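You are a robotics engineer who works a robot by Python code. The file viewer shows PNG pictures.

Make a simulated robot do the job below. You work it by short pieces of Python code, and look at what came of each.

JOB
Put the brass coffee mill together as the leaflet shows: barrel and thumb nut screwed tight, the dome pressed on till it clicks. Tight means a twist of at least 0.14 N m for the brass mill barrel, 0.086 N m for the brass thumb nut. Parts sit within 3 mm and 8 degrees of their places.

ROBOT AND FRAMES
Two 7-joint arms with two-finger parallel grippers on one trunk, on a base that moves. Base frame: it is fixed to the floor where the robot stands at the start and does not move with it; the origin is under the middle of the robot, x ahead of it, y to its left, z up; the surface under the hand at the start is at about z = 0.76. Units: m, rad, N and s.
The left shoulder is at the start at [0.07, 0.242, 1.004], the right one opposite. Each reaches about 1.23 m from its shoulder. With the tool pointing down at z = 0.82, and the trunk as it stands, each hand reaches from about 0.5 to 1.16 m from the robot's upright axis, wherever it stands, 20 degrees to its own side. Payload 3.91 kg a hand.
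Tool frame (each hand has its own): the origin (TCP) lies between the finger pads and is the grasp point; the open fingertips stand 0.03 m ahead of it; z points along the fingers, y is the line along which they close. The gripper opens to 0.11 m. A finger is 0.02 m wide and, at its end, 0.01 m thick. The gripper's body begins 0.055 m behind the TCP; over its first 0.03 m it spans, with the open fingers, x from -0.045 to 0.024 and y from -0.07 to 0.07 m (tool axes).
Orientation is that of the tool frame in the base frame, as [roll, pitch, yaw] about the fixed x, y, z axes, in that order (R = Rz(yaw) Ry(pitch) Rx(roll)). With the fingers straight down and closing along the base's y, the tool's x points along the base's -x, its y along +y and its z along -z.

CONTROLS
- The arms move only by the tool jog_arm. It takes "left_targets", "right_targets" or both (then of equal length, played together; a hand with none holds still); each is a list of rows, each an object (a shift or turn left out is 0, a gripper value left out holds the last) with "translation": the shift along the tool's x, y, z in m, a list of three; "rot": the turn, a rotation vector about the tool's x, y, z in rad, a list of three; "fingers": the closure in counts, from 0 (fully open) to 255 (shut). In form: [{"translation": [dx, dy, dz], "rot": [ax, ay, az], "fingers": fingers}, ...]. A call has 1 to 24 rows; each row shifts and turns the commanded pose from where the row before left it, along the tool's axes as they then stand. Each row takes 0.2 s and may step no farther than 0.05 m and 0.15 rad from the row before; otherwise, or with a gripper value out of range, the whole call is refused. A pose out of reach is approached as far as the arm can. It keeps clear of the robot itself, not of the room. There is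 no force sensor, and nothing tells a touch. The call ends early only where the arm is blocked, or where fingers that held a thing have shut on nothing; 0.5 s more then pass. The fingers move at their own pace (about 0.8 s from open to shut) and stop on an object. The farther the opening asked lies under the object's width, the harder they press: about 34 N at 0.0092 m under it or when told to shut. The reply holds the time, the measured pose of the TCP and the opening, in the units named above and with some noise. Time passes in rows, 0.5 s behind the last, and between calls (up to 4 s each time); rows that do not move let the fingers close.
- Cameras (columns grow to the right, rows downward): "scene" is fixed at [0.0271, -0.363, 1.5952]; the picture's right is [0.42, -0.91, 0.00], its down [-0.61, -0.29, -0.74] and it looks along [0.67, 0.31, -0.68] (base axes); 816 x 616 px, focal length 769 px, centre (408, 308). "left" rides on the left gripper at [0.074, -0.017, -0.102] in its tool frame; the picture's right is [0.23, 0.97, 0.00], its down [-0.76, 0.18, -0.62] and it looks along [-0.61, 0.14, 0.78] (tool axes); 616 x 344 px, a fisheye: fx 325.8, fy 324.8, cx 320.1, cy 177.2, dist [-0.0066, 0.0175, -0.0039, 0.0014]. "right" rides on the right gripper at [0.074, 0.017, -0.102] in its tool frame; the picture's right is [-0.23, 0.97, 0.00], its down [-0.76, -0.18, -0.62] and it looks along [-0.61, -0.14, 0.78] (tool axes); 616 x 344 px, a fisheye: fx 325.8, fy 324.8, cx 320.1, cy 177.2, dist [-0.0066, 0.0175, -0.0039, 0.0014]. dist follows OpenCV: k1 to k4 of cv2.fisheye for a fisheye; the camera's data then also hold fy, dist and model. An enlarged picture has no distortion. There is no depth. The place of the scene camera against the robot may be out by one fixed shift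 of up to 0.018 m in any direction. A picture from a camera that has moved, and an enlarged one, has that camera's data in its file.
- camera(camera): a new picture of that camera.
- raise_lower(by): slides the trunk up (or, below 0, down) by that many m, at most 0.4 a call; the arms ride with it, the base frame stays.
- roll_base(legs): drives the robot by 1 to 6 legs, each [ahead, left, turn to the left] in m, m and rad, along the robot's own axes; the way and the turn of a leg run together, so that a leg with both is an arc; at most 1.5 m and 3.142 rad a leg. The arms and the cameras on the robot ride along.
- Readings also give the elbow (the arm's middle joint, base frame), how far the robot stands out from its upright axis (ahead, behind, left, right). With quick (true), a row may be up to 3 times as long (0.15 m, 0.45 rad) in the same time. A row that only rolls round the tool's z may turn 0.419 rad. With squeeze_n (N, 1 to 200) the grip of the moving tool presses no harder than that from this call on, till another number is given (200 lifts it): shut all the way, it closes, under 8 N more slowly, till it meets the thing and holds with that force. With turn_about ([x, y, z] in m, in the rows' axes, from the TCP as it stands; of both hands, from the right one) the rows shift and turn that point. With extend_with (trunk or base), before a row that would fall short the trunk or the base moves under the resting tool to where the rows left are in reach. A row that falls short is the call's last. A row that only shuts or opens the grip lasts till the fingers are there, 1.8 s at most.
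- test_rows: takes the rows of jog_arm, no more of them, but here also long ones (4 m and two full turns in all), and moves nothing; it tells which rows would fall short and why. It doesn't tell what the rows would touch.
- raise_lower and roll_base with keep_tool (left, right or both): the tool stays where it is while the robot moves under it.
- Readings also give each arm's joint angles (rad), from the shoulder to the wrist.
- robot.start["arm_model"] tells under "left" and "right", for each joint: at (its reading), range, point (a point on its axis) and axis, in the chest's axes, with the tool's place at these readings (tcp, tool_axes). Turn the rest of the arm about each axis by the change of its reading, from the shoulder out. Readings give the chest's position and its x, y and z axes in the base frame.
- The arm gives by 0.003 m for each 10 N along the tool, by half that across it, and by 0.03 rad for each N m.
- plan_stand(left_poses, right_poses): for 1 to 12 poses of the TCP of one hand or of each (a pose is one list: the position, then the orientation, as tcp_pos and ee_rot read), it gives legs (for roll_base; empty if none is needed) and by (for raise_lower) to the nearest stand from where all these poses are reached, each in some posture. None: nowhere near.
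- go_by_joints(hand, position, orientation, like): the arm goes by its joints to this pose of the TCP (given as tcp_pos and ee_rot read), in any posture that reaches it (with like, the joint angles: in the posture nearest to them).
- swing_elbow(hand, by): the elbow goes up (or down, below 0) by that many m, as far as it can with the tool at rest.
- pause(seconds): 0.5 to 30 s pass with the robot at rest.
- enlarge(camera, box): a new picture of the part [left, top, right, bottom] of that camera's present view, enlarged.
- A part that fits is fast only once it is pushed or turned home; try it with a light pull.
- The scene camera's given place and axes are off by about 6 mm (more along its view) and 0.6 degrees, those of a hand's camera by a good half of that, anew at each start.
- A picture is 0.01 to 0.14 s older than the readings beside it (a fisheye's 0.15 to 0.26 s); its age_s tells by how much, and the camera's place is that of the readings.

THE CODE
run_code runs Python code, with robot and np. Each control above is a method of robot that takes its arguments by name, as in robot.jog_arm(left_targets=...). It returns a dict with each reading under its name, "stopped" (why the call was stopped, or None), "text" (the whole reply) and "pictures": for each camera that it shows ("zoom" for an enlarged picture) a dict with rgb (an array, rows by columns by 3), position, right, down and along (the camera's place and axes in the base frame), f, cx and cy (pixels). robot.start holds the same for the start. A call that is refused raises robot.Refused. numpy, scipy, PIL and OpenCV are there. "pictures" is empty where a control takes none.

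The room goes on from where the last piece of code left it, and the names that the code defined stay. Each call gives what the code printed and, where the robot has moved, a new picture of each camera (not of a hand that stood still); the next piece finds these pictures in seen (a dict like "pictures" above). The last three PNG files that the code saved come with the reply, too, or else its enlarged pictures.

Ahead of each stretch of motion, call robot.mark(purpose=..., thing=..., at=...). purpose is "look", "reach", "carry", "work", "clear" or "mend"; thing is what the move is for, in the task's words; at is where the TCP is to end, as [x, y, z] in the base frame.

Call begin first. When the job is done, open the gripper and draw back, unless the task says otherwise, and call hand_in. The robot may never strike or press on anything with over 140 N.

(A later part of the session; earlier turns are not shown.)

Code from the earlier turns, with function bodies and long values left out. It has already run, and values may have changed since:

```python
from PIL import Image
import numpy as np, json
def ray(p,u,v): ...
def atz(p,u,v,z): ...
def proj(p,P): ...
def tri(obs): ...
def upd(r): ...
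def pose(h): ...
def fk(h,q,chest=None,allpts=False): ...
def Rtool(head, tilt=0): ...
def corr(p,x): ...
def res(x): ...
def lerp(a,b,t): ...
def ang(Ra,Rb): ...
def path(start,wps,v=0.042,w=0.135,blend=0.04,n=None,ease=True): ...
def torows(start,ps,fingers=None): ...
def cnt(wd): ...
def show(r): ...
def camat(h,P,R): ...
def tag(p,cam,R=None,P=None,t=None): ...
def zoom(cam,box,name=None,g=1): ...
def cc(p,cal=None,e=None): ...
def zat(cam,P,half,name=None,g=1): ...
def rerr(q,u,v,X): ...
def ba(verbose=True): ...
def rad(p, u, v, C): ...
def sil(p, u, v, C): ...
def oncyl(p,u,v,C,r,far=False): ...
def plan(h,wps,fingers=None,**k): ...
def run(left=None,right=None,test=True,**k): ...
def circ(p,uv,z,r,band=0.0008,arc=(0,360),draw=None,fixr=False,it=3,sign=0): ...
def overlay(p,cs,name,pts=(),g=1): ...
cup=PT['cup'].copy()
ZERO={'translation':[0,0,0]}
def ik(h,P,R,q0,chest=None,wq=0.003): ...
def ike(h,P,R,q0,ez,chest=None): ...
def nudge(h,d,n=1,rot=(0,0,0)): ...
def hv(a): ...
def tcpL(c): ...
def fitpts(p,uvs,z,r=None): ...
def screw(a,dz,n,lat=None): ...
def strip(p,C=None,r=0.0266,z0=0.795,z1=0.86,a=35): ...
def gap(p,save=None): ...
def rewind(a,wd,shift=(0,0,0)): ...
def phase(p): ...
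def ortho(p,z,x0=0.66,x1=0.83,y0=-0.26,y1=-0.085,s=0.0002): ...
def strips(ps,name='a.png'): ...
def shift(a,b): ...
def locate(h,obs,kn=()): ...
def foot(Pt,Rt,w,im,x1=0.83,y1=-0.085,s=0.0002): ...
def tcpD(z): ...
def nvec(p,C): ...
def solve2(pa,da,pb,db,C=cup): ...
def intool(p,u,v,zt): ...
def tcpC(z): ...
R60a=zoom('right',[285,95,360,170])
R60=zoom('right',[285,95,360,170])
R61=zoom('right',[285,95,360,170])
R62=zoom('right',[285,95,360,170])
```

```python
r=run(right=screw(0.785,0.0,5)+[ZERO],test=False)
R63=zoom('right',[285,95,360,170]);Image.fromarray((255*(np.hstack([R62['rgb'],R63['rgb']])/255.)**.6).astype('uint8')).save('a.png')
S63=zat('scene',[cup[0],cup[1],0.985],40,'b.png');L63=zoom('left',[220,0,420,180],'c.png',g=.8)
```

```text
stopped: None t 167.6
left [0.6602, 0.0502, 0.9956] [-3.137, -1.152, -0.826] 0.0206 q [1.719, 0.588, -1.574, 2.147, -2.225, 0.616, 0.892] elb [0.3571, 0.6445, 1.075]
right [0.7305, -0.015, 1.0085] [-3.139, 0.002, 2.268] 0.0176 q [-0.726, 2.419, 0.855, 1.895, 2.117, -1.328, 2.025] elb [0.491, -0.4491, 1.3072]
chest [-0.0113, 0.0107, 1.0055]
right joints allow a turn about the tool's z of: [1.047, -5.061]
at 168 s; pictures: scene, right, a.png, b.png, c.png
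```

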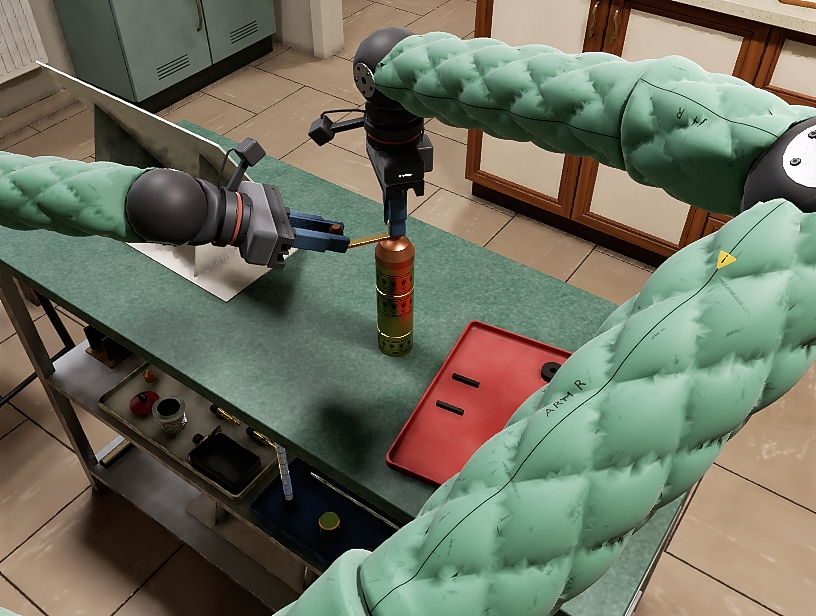

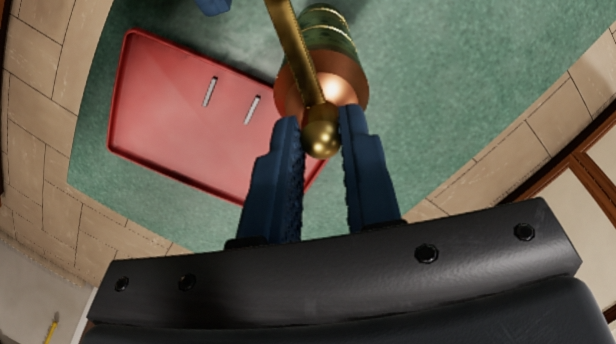

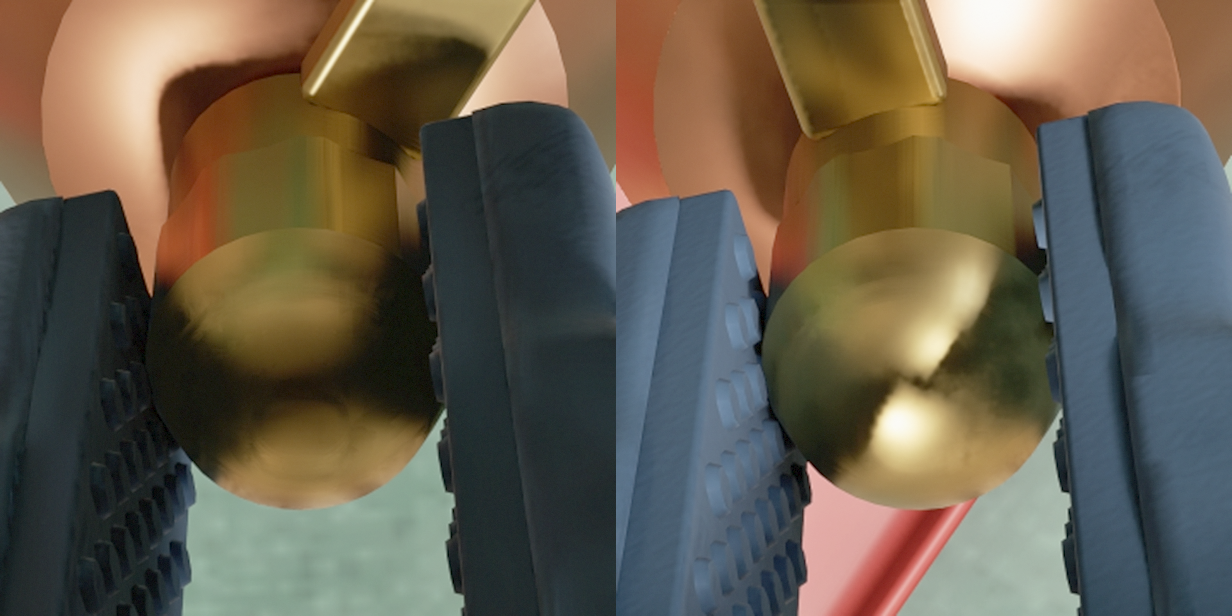

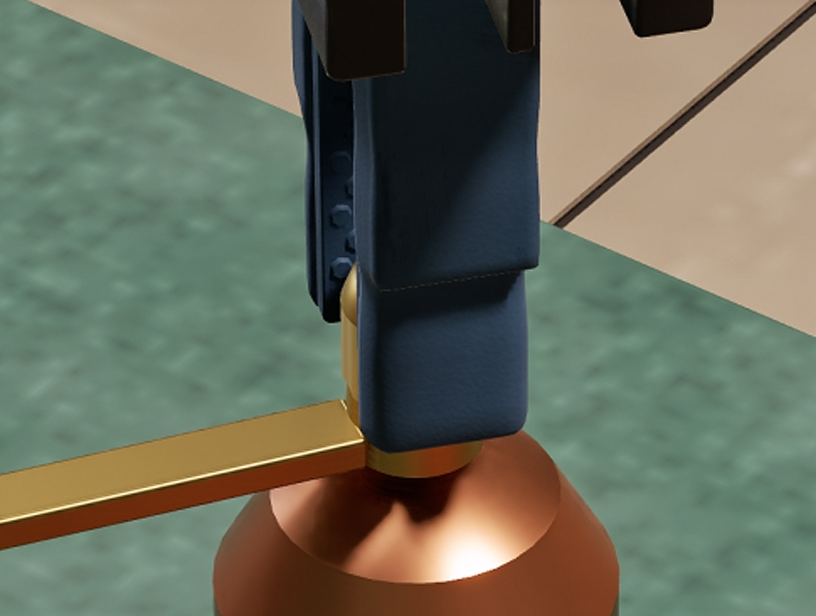

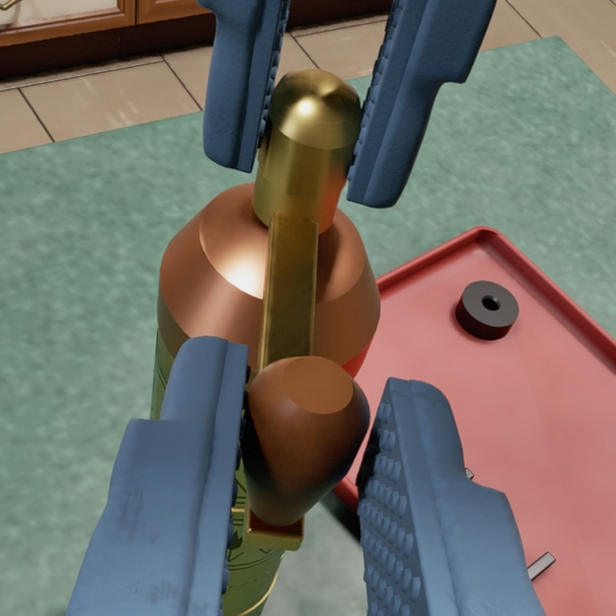

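```python
r=run(right=screw(0.785,0.0,5)+[ZERO],test=False)
R64=zoom('right',[285,95,360,170]);Image.fromarray((255*(np.hstack([R63['rgb'],R64['rgb']])/255.)**.6).astype('uint8')).save('a.png')
S64=zat('scene',[cup[0],cup[1],0.985],40,'b.png');L64=zoom('left',[220,0,420,180],'c.png',g=.8)
```

```text
stopped: None t 169.2
left [0.662, 0.0507, 0.9951] [-3.137, -1.15, -0.826] 0.0209 q [1.717, 0.588, -1.574, 2.147, -2.229, 0.616, 0.892] elb [0.3565, 0.6444, 1.0749]
right [0.7312, -0.0163, 1.0069] [-3.141, 0.0, 1.485] 0.017 q [-0.696, 2.44, 0.806, 1.894, 2.145, -1.295, 2.786] elb [0.4859, -0.4427, 1.3183]
chest [-0.0113, 0.0093, 1.0053]
right joints allow a turn about the tool's z of: [0.175, -5.934]
at 169 s; pictures: scene, right, a.png, b.png, c.png
```

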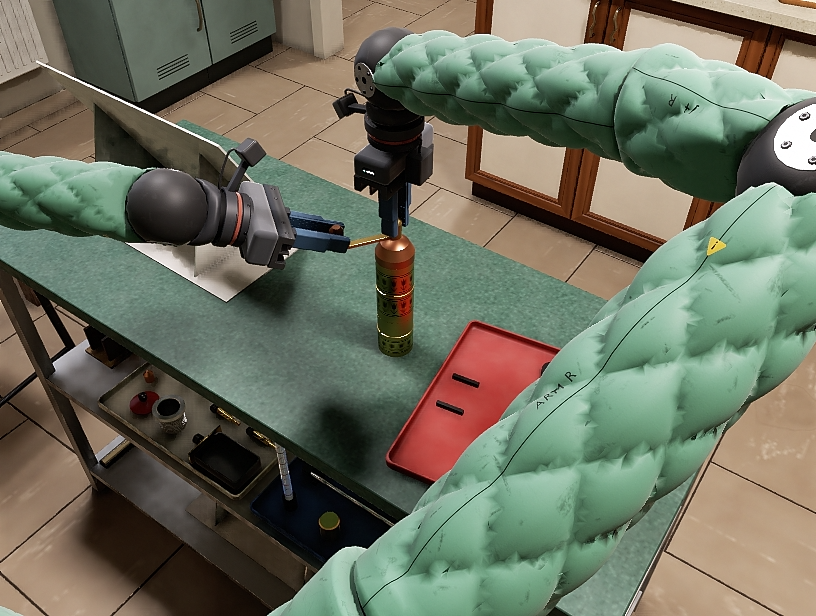

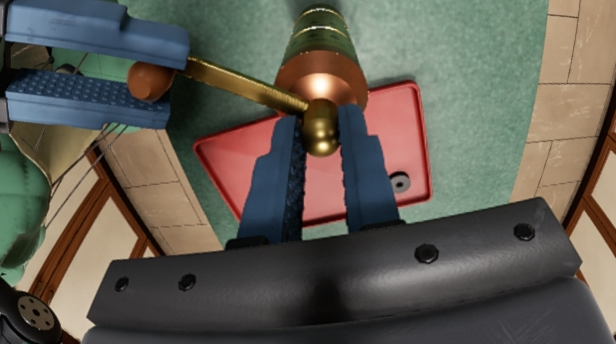

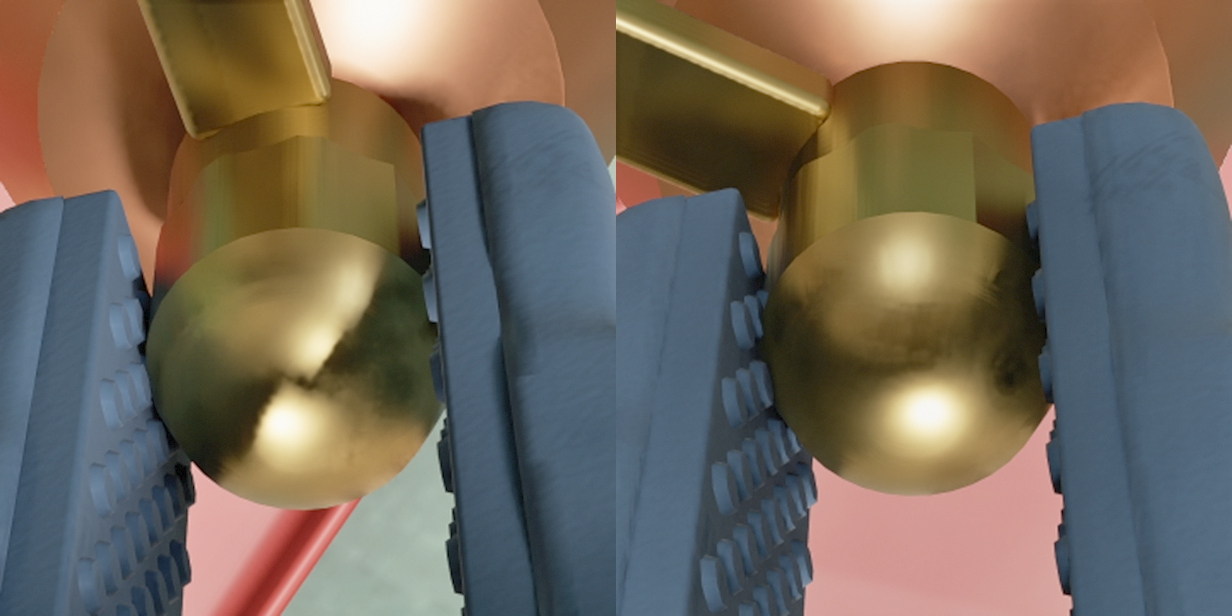

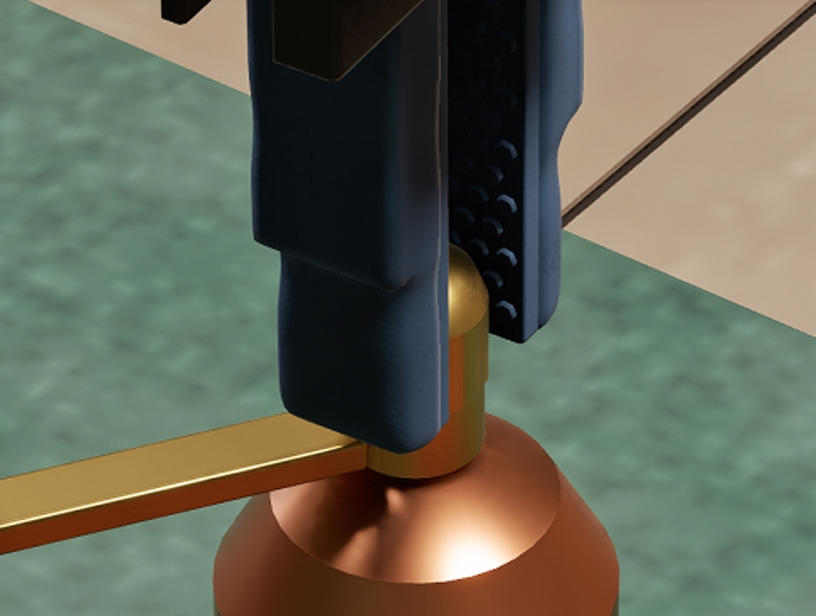

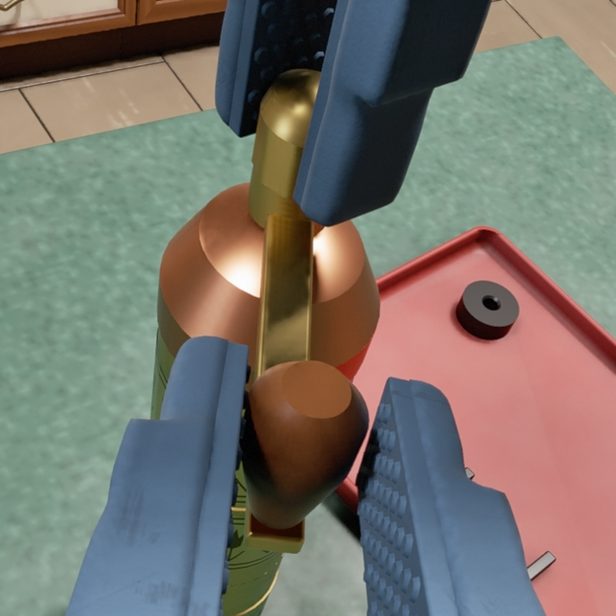

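```python
La=zoom('left',[290,0,345,60]);Lb0=zoom('left',[355,45,430,100])
r=run(right=screw(0.15,0.0,2)+[ZERO],test=False)
R65=zoom('right',[285,95,360,170]);Image.fromarray((255*(np.hstack([R64['rgb'],R65['rgb']])/255.)**.6).astype('uint8')).save('a.png')
Lb=zoom('left',[290,0,345,60]);Lb1=zoom('left',[355,45,430,100]);Image.fromarray((255*(np.hstack([La['rgb'],Lb['rgb']])/255.)**.6).astype('uint8')).save('b.png')
```

```text
stopped: None t 170.0
left [0.662, 0.0511, 0.9952] [-3.137, -1.15, -0.826] 0.021 q [1.717, 0.588, -1.576, 2.145, -2.229, 0.616, 0.892] elb [0.3565, 0.6444, 1.0749]
right [0.7312, -0.0163, 1.0068] [-3.141, -0.004, 1.334] 0.017 q [-0.677, 2.452, 0.777, 1.895, 2.161, -1.272, 2.925] elb [0.4796, -0.4368, 1.3308]
chest [-0.0116, 0.0094, 1.0053]
right joints allow a turn about the tool's z of: [0.175, -6.109]
at 170 s; pictures: scene, right, a.png, b.png
```

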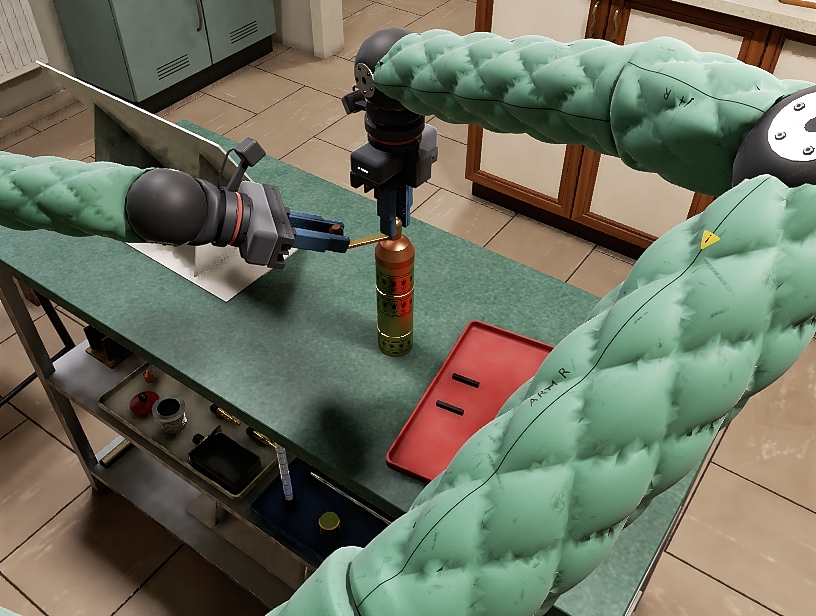

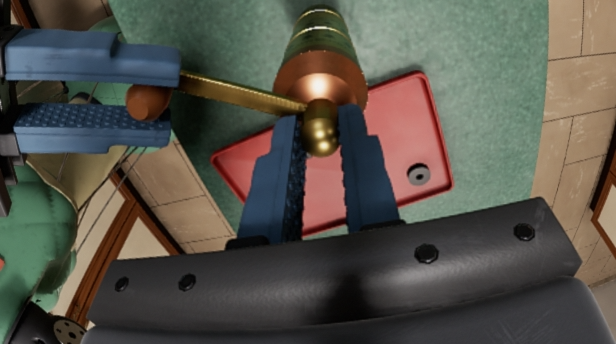

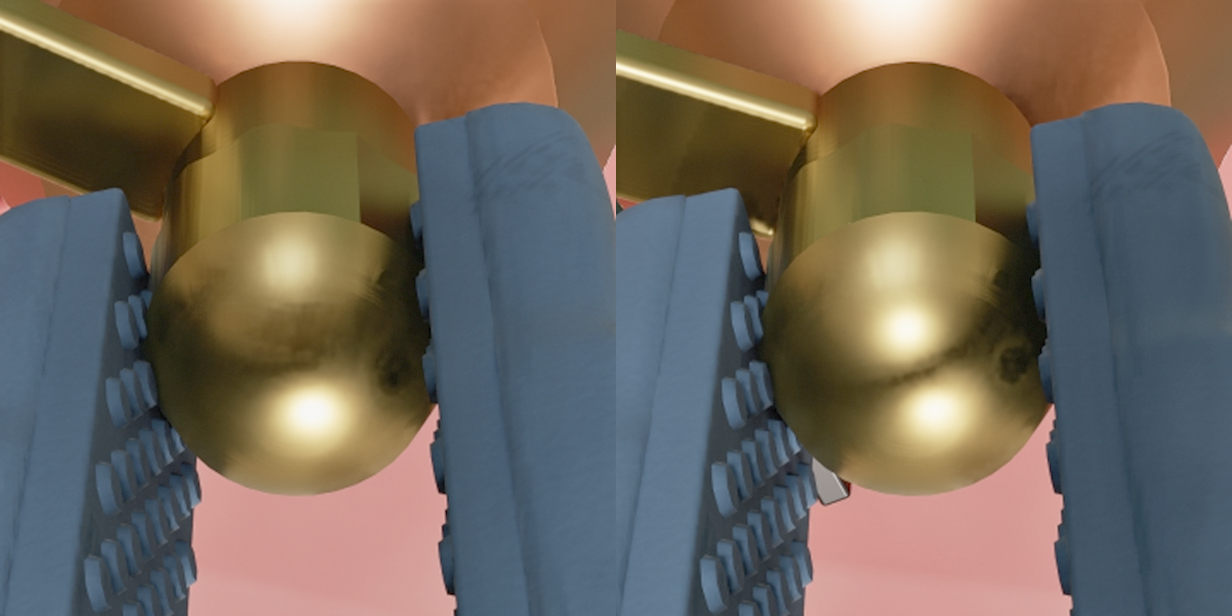

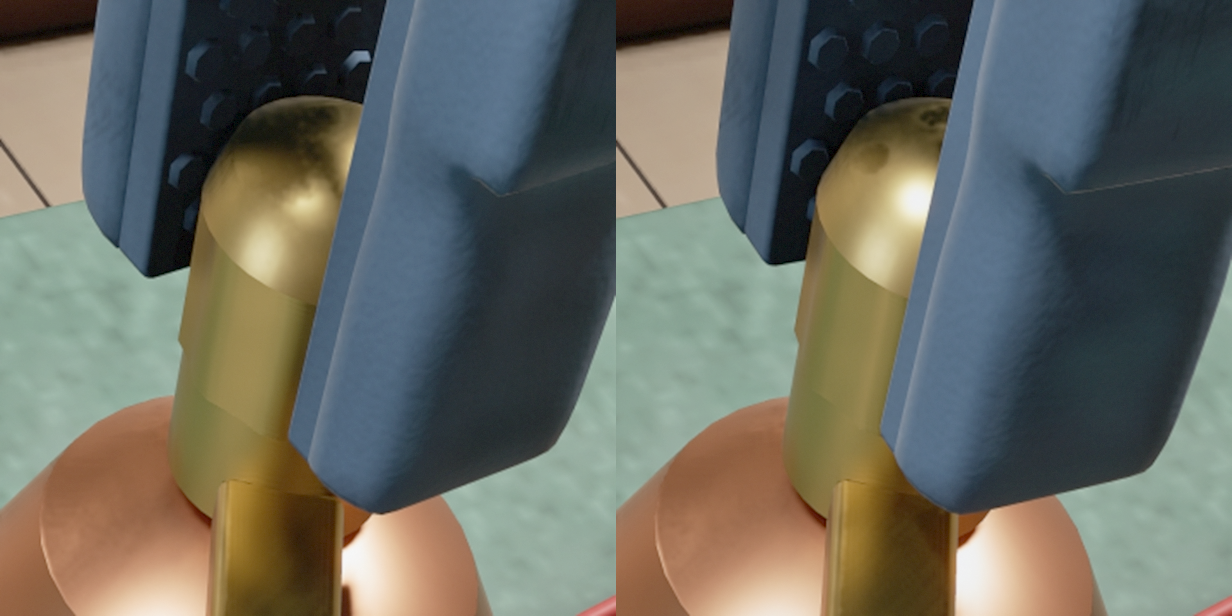

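```python
Sx0=zat('scene',pose('left')[0],50)
r=run(right=[{'fingers':cnt(0.029)}],test=False)
Lb2=zoom('left',[355,45,430,100]);Sx1=zat('scene',pose('left')[0],50);print('left give',shift(Lb1,Lb2),shift(Lb0,Lb2))
lat=pose('right')[1].T@(-0.0005*hv(-63))
r=run(right=rewind(np.pi,0.029,(float(lat[0]),float(lat[1]),-0.0004))[1:],test=False)
R66=zoom('right',[285,95,360,170]);Lb3=zoom('left',[355,45,430,100])
r=run(right=screw(0.5,0.0,4)+[ZERO],test=False)
R67=zoom('right',[285,95,360,170]);Image.fromarray((255*(np.hstack([R66['rgb'],R67['rgb']])/255.)**.6).astype('uint8')).save('a.png')
Lb4=zoom('left',[355,45,430,100]);print(shift(Lb3,Lb4));S67=zat('scene',[cup[0],cup[1],0.985],40,'b.png')
```

```text
stopped: None t 171.0
left [0.6618, 0.0509, 0.9951] [-3.137, -1.15, -0.826] 0.0208 q [1.717, 0.588, -1.576, 2.145, -2.229, 0.616, 0.892] elb [0.3565, 0.6444, 1.0749]
right [0.7318, -0.0151, 1.0095] [3.137, 0.004, 1.332] 0.029 q [-0.675, 2.457, 0.777, 1.895, 2.161, -1.276, 2.929] elb [0.4797, -0.4394, 1.3319]
chest [-0.0115, 0.0094, 1.0053]
right joints allow a turn about the tool's z of: [0.175, -6.109]
left give [-0.0009 -0.0003] [-0.0008 -0.    ]
stopped: None t 173.8
left [0.6618, 0.0509, 0.9952] [-3.137, -1.15, -0.826] 0.0208 q [1.717, 0.588, -1.574, 2.147, -2.227, 0.616, 0.892] elb [0.3565, 0.6444, 1.0749]
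right [0.7323, -0.0146, 1.0099] [-3.14, 0.0, -1.808] 0.0171 q [-0.935, 2.325, 1.143, 1.892, 1.979, -1.494, -0.094] elb [0.5255, -0.478, 1.2274]
chest [-0.0113, 0.0092, 1.0048]
right joints allow a turn about the tool's z of: [3.316, -2.967]
stopped: None t 175.2
left [0.6614, 0.052, 0.9944] [-3.136, -1.15, -0.827] 0.021 q [1.717, 0.588, -1.574, 2.147, -2.229, 0.616, 0.892] elb [0.3588, 0.645, 1.0748]
right [0.7308, -0.0154, 1.0093] [3.141, -0.001, -2.304] 0.0179 q [-0.885, 2.34, 1.075, 1.895, 2.009, -1.457, 0.386] elb [0.5178, -0.4745, 1.2441]
chest [-0.0118, 0.0099, 1.0052]
right joints allow a turn about the tool's z of: [2.793, -3.316]
[0.002  0.0014]
at 175 s; pictures: scene, right, a.png, b.png
```

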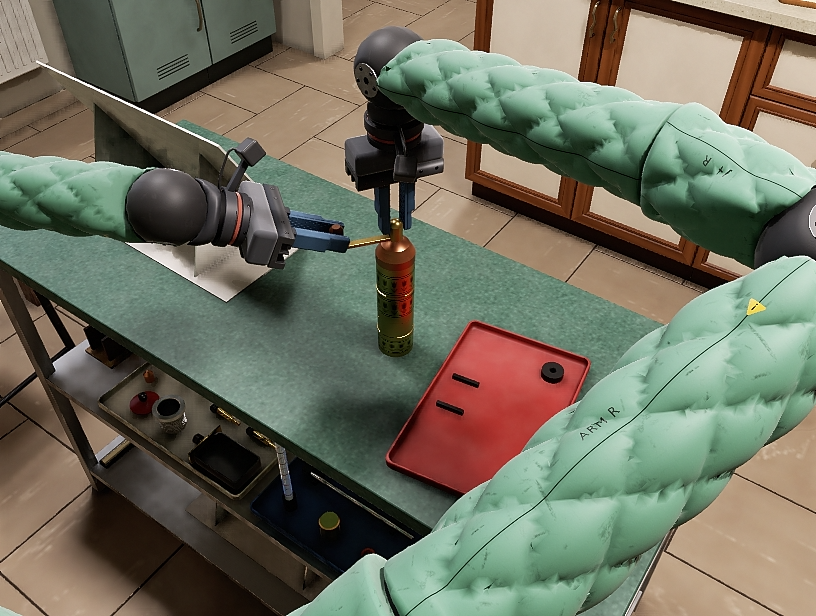

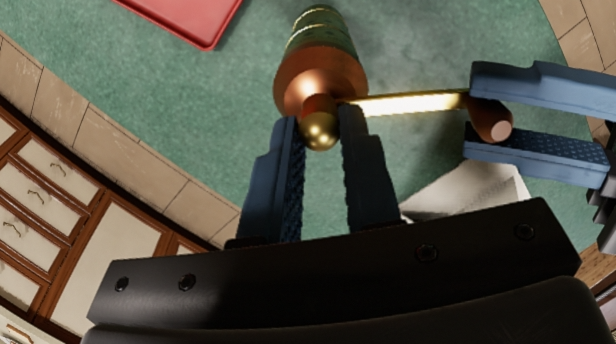

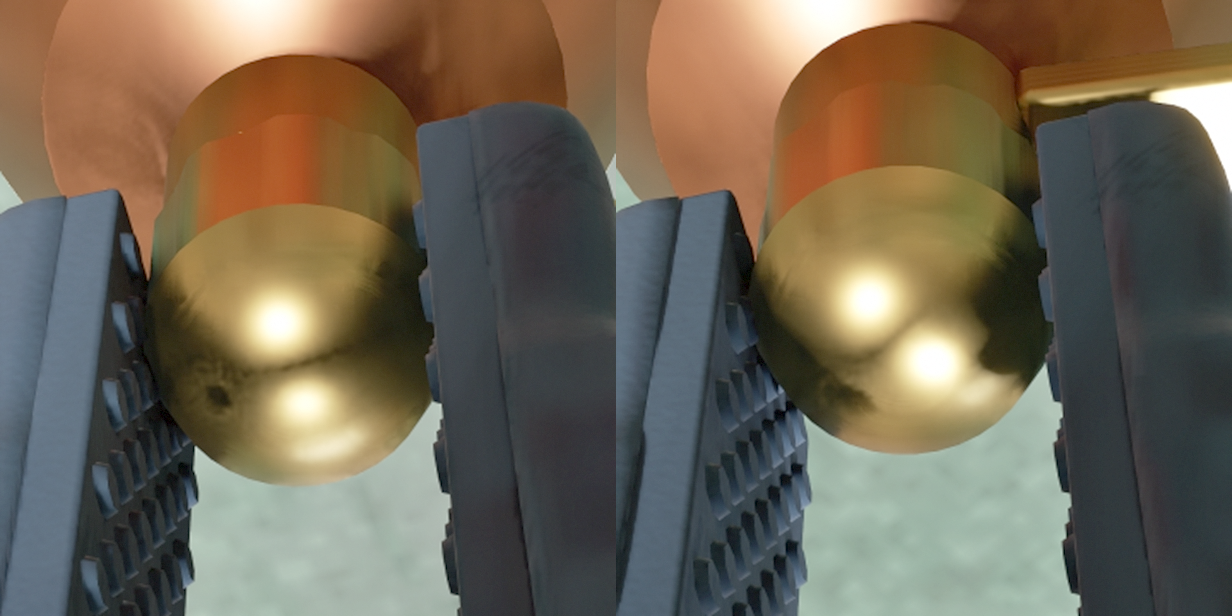

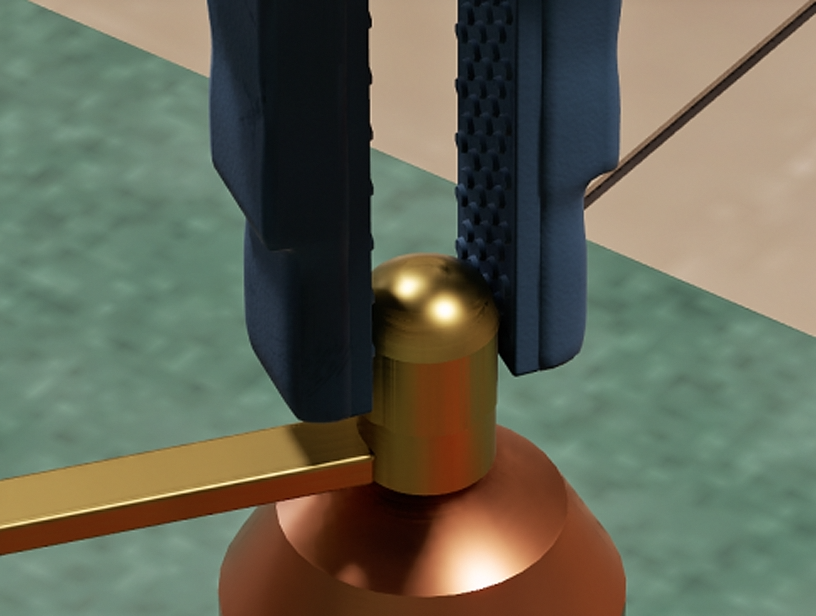

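```python
PR,RR=pose('right');PL,RL=pose('left')
tR=PR+[0.0,-0.09,0.10];tL=PL-0.085*hv(-47)+[0,0,0.04]
robot.mark(purpose='clear',thing='brass coffee mill',at=tR.tolist())
r=run(right=[{'fingers':cnt(0.05)}],test=False)
Lb5=zoom('left',[355,45,430,100]);print('left give',shift(Lb4,Lb5))
r=run([{'fingers':cnt(0.07)},ZERO]+plan('left',[(tL,RL)],fingers={1:0},n=5)+[ZERO],plan('right',[(PR+[0,0,0.06],RR),(tR,RR)],fingers={2:0},n=7,blend=0.025)+[ZERO])
F1=zat('scene',[cup[0]-0.01,cup[1]+0.015,0.885],110,'a.png');F2=zat('scene',[cup[0]-0.015,cup[1]+0.02,0.98],55,'b.png');F3=zat('left',[cup[0],cup[1],0.89],85,'c.png')
```

```text
stopped: None t 175.8
left [0.662, 0.0506, 0.9951] [-3.138, -1.151, -0.826] 0.0206 q [1.717, 0.588, -1.574, 2.147, -2.227, 0.616, 0.892] elb [0.3564, 0.6483, 1.0697]
right [0.7312, -0.0158, 1.0089] [3.14, 0.0, -2.312] 0.0497 q [-0.883, 2.34, 1.073, 1.895, 2.011, -1.456, 0.393] elb [0.5178, -0.4745, 1.2441]
chest [-0.0117, 0.0098, 1.0051]
right joints allow a turn about the tool's z of: [2.793, -3.316]
left give [-0.0024 -0.0013]
stopped: None t 178.0
left [0.6032, 0.1138, 1.0343] [3.139, -1.153, -0.819] 0.1098 q [1.805, 0.756, -1.571, 2.272, -2.086, 0.597, 0.831] elb [0.2848, 0.7002, 1.1026]
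right [0.7314, -0.1023, 1.1081] [3.138, 0.0, -2.306] 0.1095 q [-0.756, 2.224, 1.094, 1.85, 2.066, -1.637, 0.267] elb [0.4684, -0.5324, 1.2513]
chest [-0.0136, 0.0093, 1.0058]
left joints allow a turn about the tool's z of: [4.712, -3.142]
right joints allow a turn about the tool's z of: [2.967, -3.316]
at 178 s; pictures: scene, right, left, a.png, b.png, c.png
```

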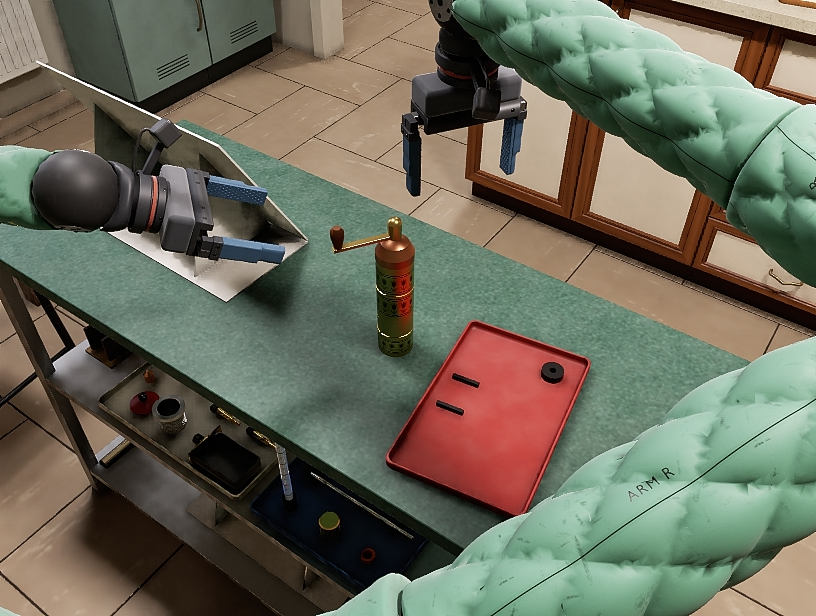

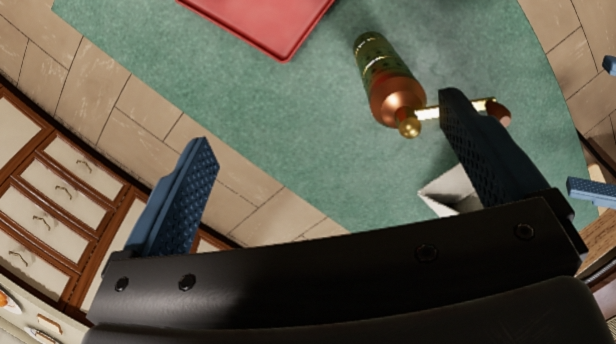

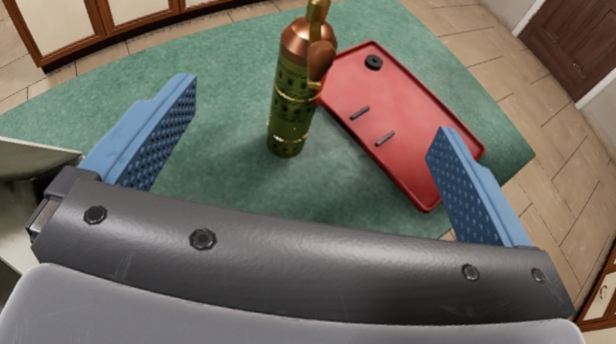

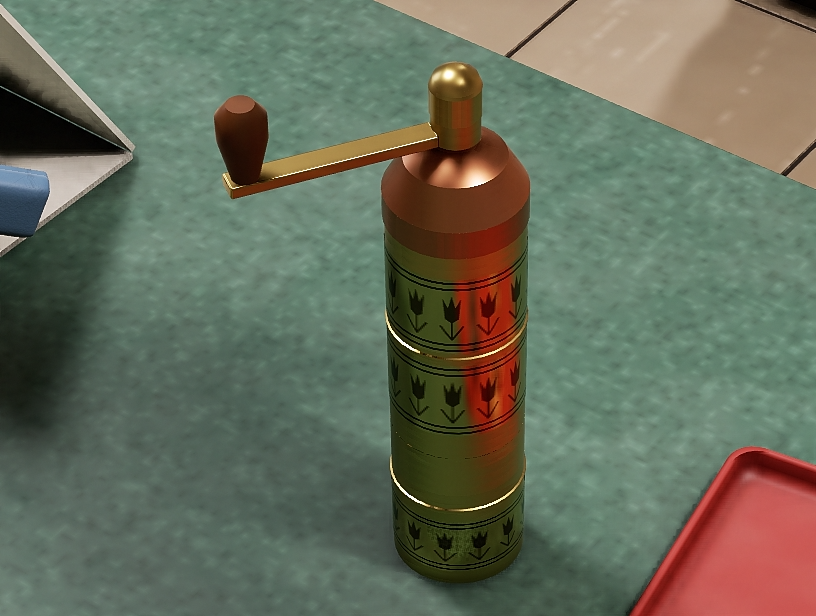

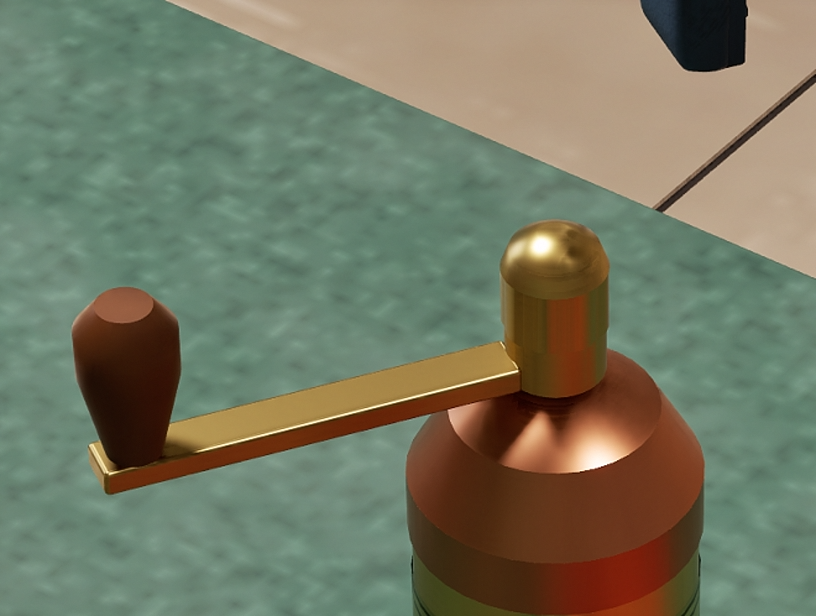

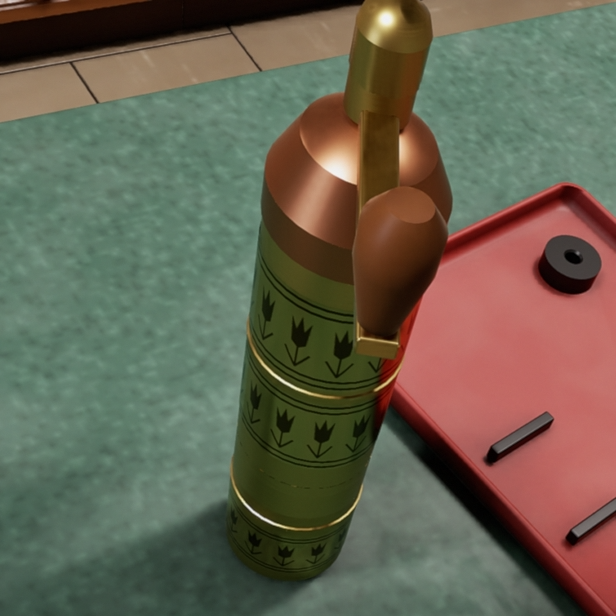

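```python
Rv=Rtool(-70);tV=np.array([0.7312,-0.0152,0.9635])
robot.mark(purpose='reach',thing='dome',at=tV.tolist())
r=run(right=plan('right',[(tV+[0,0,0.095],Rv),(tV,Rv)],fingers={0:cnt(0.07)},blend=0.02,v=0.03,w=0.145)+[ZERO]*2)
V0=zat('scene',[cup[0],cup[1],0.95],45,'a.png');RV=zoom('right',[230,40,420,230])
Cv,_,_=circ(RV,tV,0.941,0.0266,arc=(-80,80),band=.0025,draw='b.png');P_,R_=pose('right');ov=R_.T@(Cv-P_);print(ov)
```

```text
stopped: None t 180.9
left [0.6028, 0.1137, 1.0342] [3.139, -1.154, -0.821] 0.1098 q [1.805, 0.754, -1.571, 2.274, -2.087, 0.597, 0.833] elb [0.2848, 0.7002, 1.1026]
right [0.7285, -0.016, 0.9664] [3.14, -0.005, -1.218] 0.0696 q [-0.92, 2.334, 1.044, 1.925, 1.962, -1.405, -0.684] elb [0.5239, -0.4738, 1.2329]
chest [-0.0126, 0.0095, 1.0047]
right joints allow a turn about the tool's z of: [3.84, -2.269]
 circ [ 0.7317 -0.0191  0.941 ] r 0.0250 px [291.  302.5] med 0.07 mm
[ 0.0039 -0.002   0.0254]
at 181 s; pictures: scene, right, a.png, b.png
```

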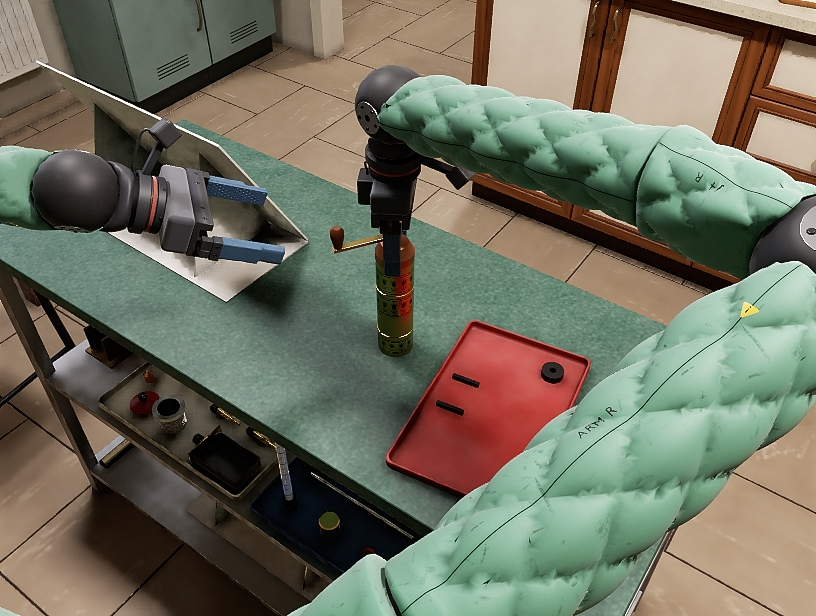

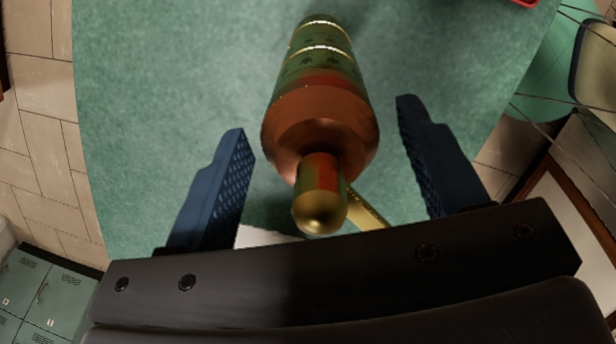

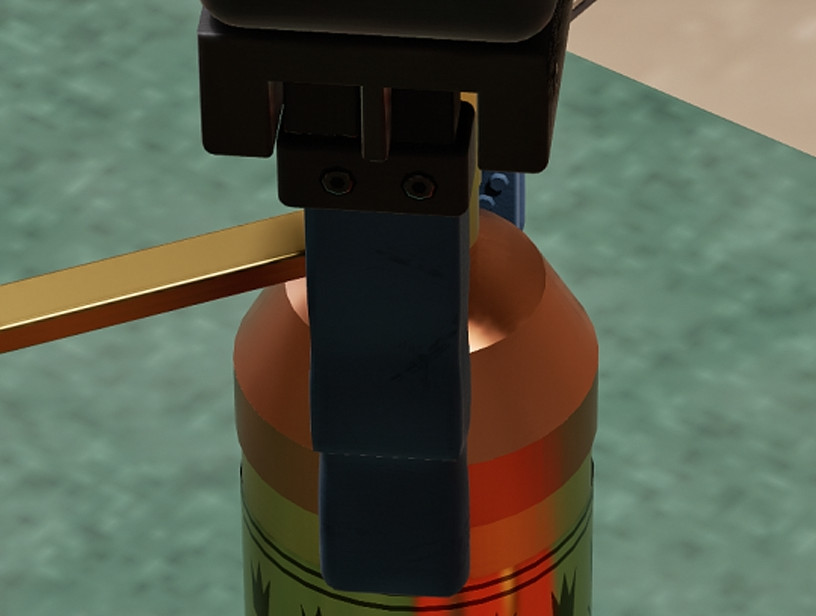

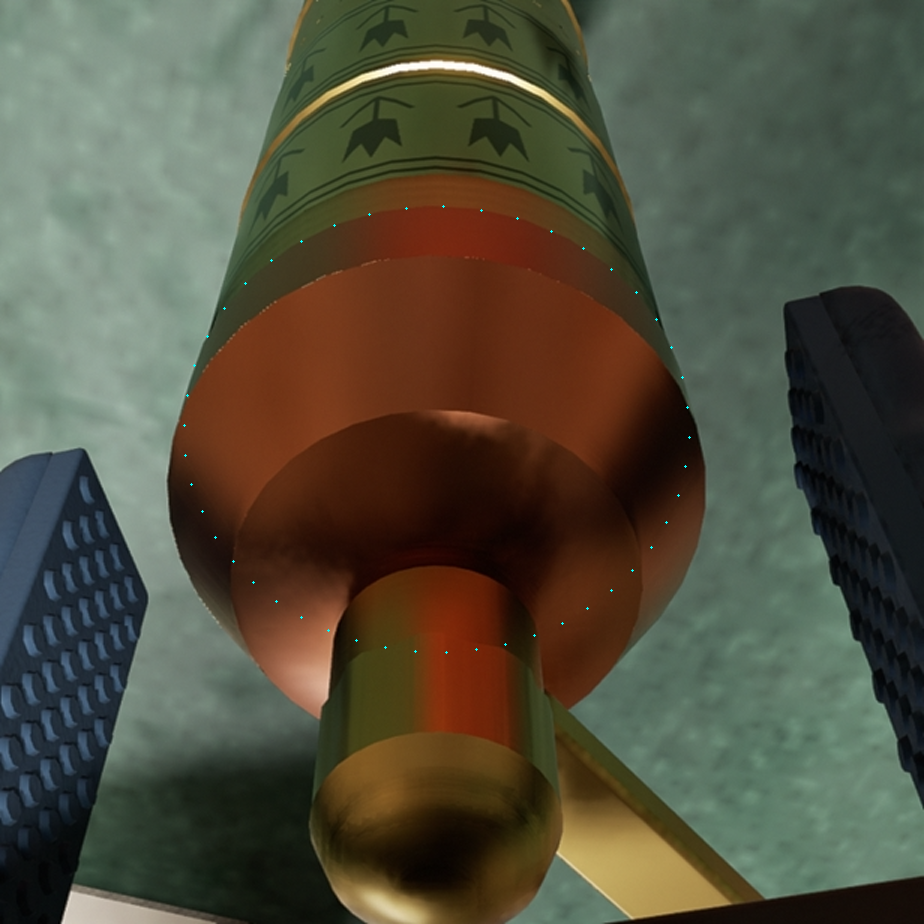

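```python
print(pose('right'))
A=zat('scene',[cup[0],cup[1],0.95],45,'a.png')
r=robot.camera(camera='right')
from PIL import Image
Image.fromarray(r['pictures']['right']['rgb']).save('b.png')
```

```text
(array([ 0.7285, -0.016 ,  0.9664]), array([[ 0.3455, -0.9384,  0.0002],
       [-0.9384, -0.3455, -0.0052],
       [ 0.005 ,  0.0016, -1.    ]]))
at 181 s; pictures: a.png, b.png
```

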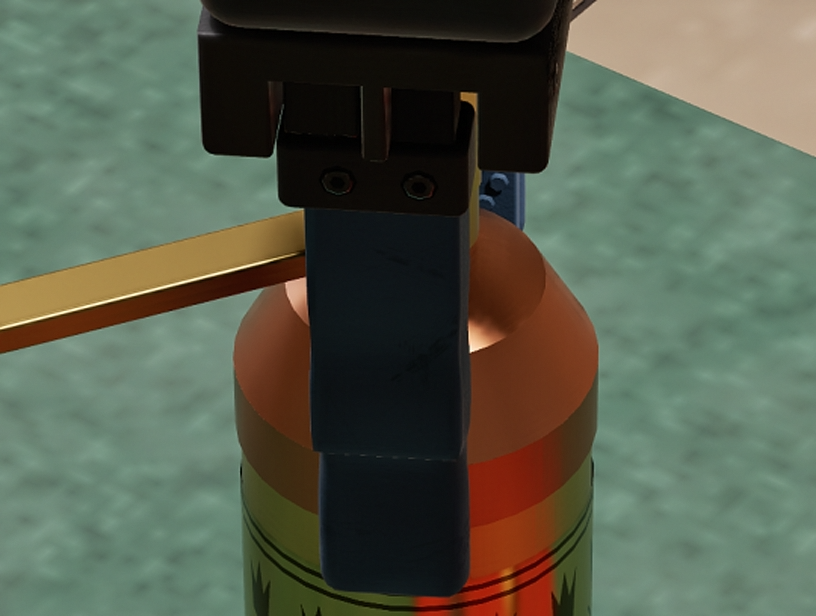

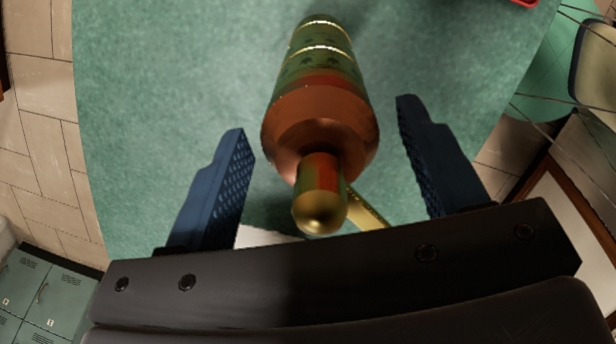

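```python
p,R=pose('right')
robot.mark(purpose='work',thing='dome',at=[float(p[0]),float(p[1]),float(p[2])])
r=run(right=[{'translation':[0,-0.0018,0.002]},{'fingers':255},ZERO],test=False)
V1=zat('scene',[cup[0],cup[1],0.95],45,'a.png')
W1=zat('scene',[cup[0],cup[1],0.785],45,'b.png')
print(pose('right')[0])
```

```text
stopped: None t 182.2
left [0.6032, 0.1137, 1.0341] [3.139, -1.153, -0.819] 0.1098 q [1.805, 0.754, -1.571, 2.274, -2.087, 0.597, 0.831] elb [0.2848, 0.7002, 1.1026]
right [0.7319, -0.0156, 0.9622] [-3.142, -0.005, -1.218] 0.0527 q [-0.923, 2.335, 1.04, 1.923, 1.958, -1.398, -0.686] elb [0.5245, -0.474, 1.23]
chest [-0.0124, 0.0095, 1.0047]
right joints allow a turn about the tool's z of: [3.84, -2.269]
[ 0.7319 -0.0156  0.9622]
at 182 s; pictures: scene, right, a.png, b.png
```

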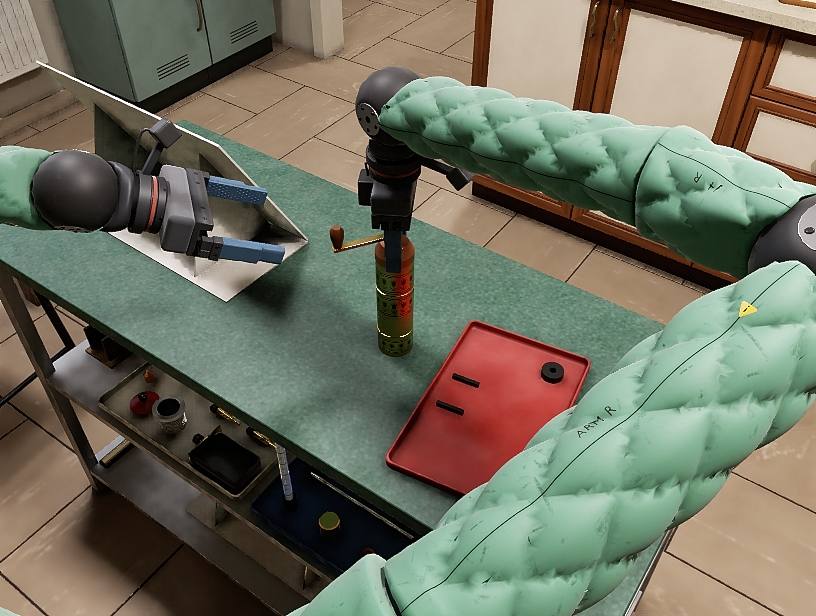

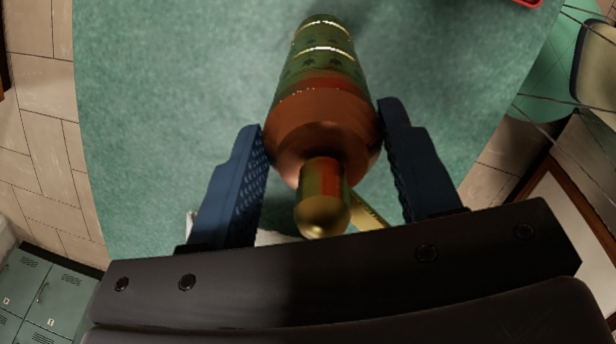

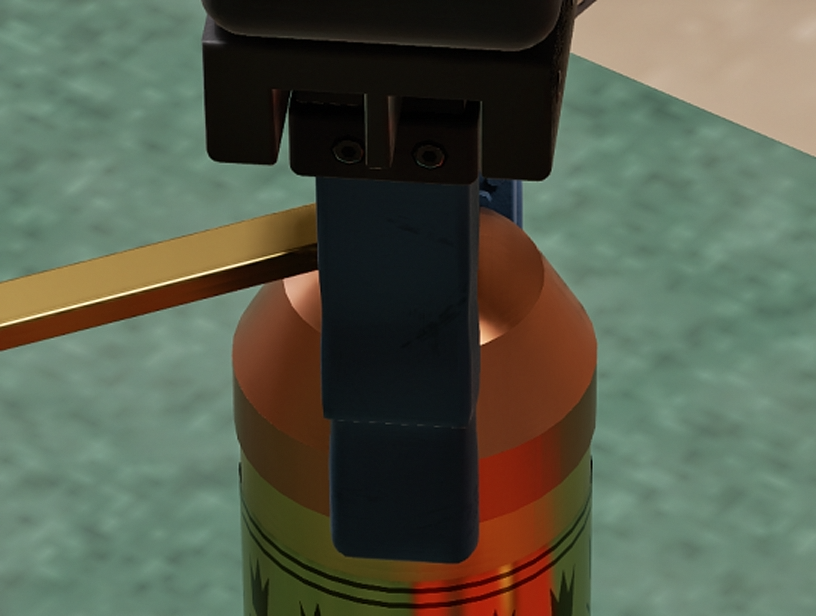

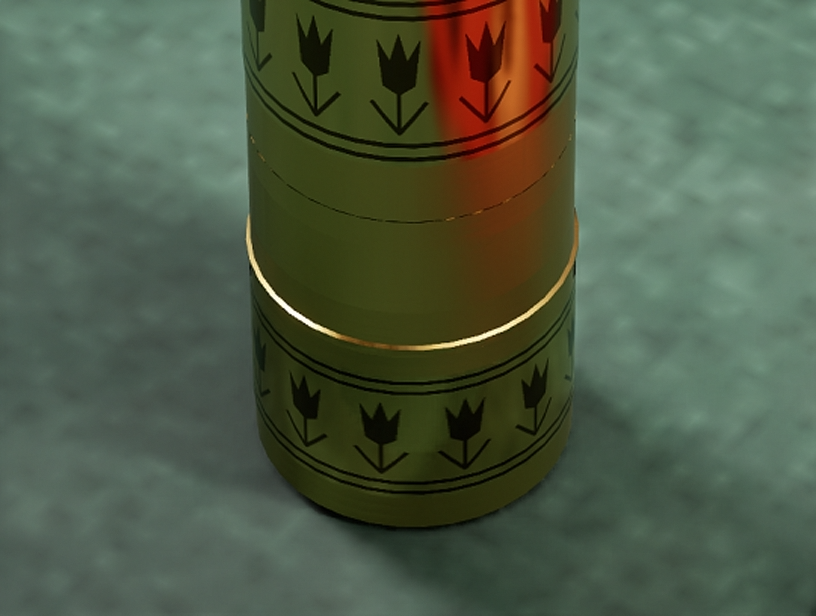

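```python
r=run(right=nudge('right',[0,0,0.0026],2)+[ZERO],test=False)
V2=zat('scene',[cup[0],cup[1],0.95],45,'a.png')
W2=zat('scene',[cup[0],cup[1],0.785],45,'b.png')
print(pose('right')[0])
```

```text
stopped: None t 183.0
left [0.6029, 0.1137, 1.0343] [3.139, -1.154, -0.819] 0.1098 q [1.805, 0.754, -1.571, 2.274, -2.087, 0.597, 0.833] elb [0.2848, 0.7002, 1.1026]
right [0.7326, -0.0163, 0.9639] [-3.142, -0.003, -1.218] 0.0527 q [-0.92, 2.335, 1.042, 1.922, 1.96, -1.4, -0.686] elb [0.5259, -0.4704, 1.2307]
chest [-0.0124, 0.0096, 1.0047]
right joints allow a turn about the tool's z of: [3.84, -2.269]
[ 0.7326 -0.0163  0.9639]
at 183 s; pictures: scene, a.png, b.png
```

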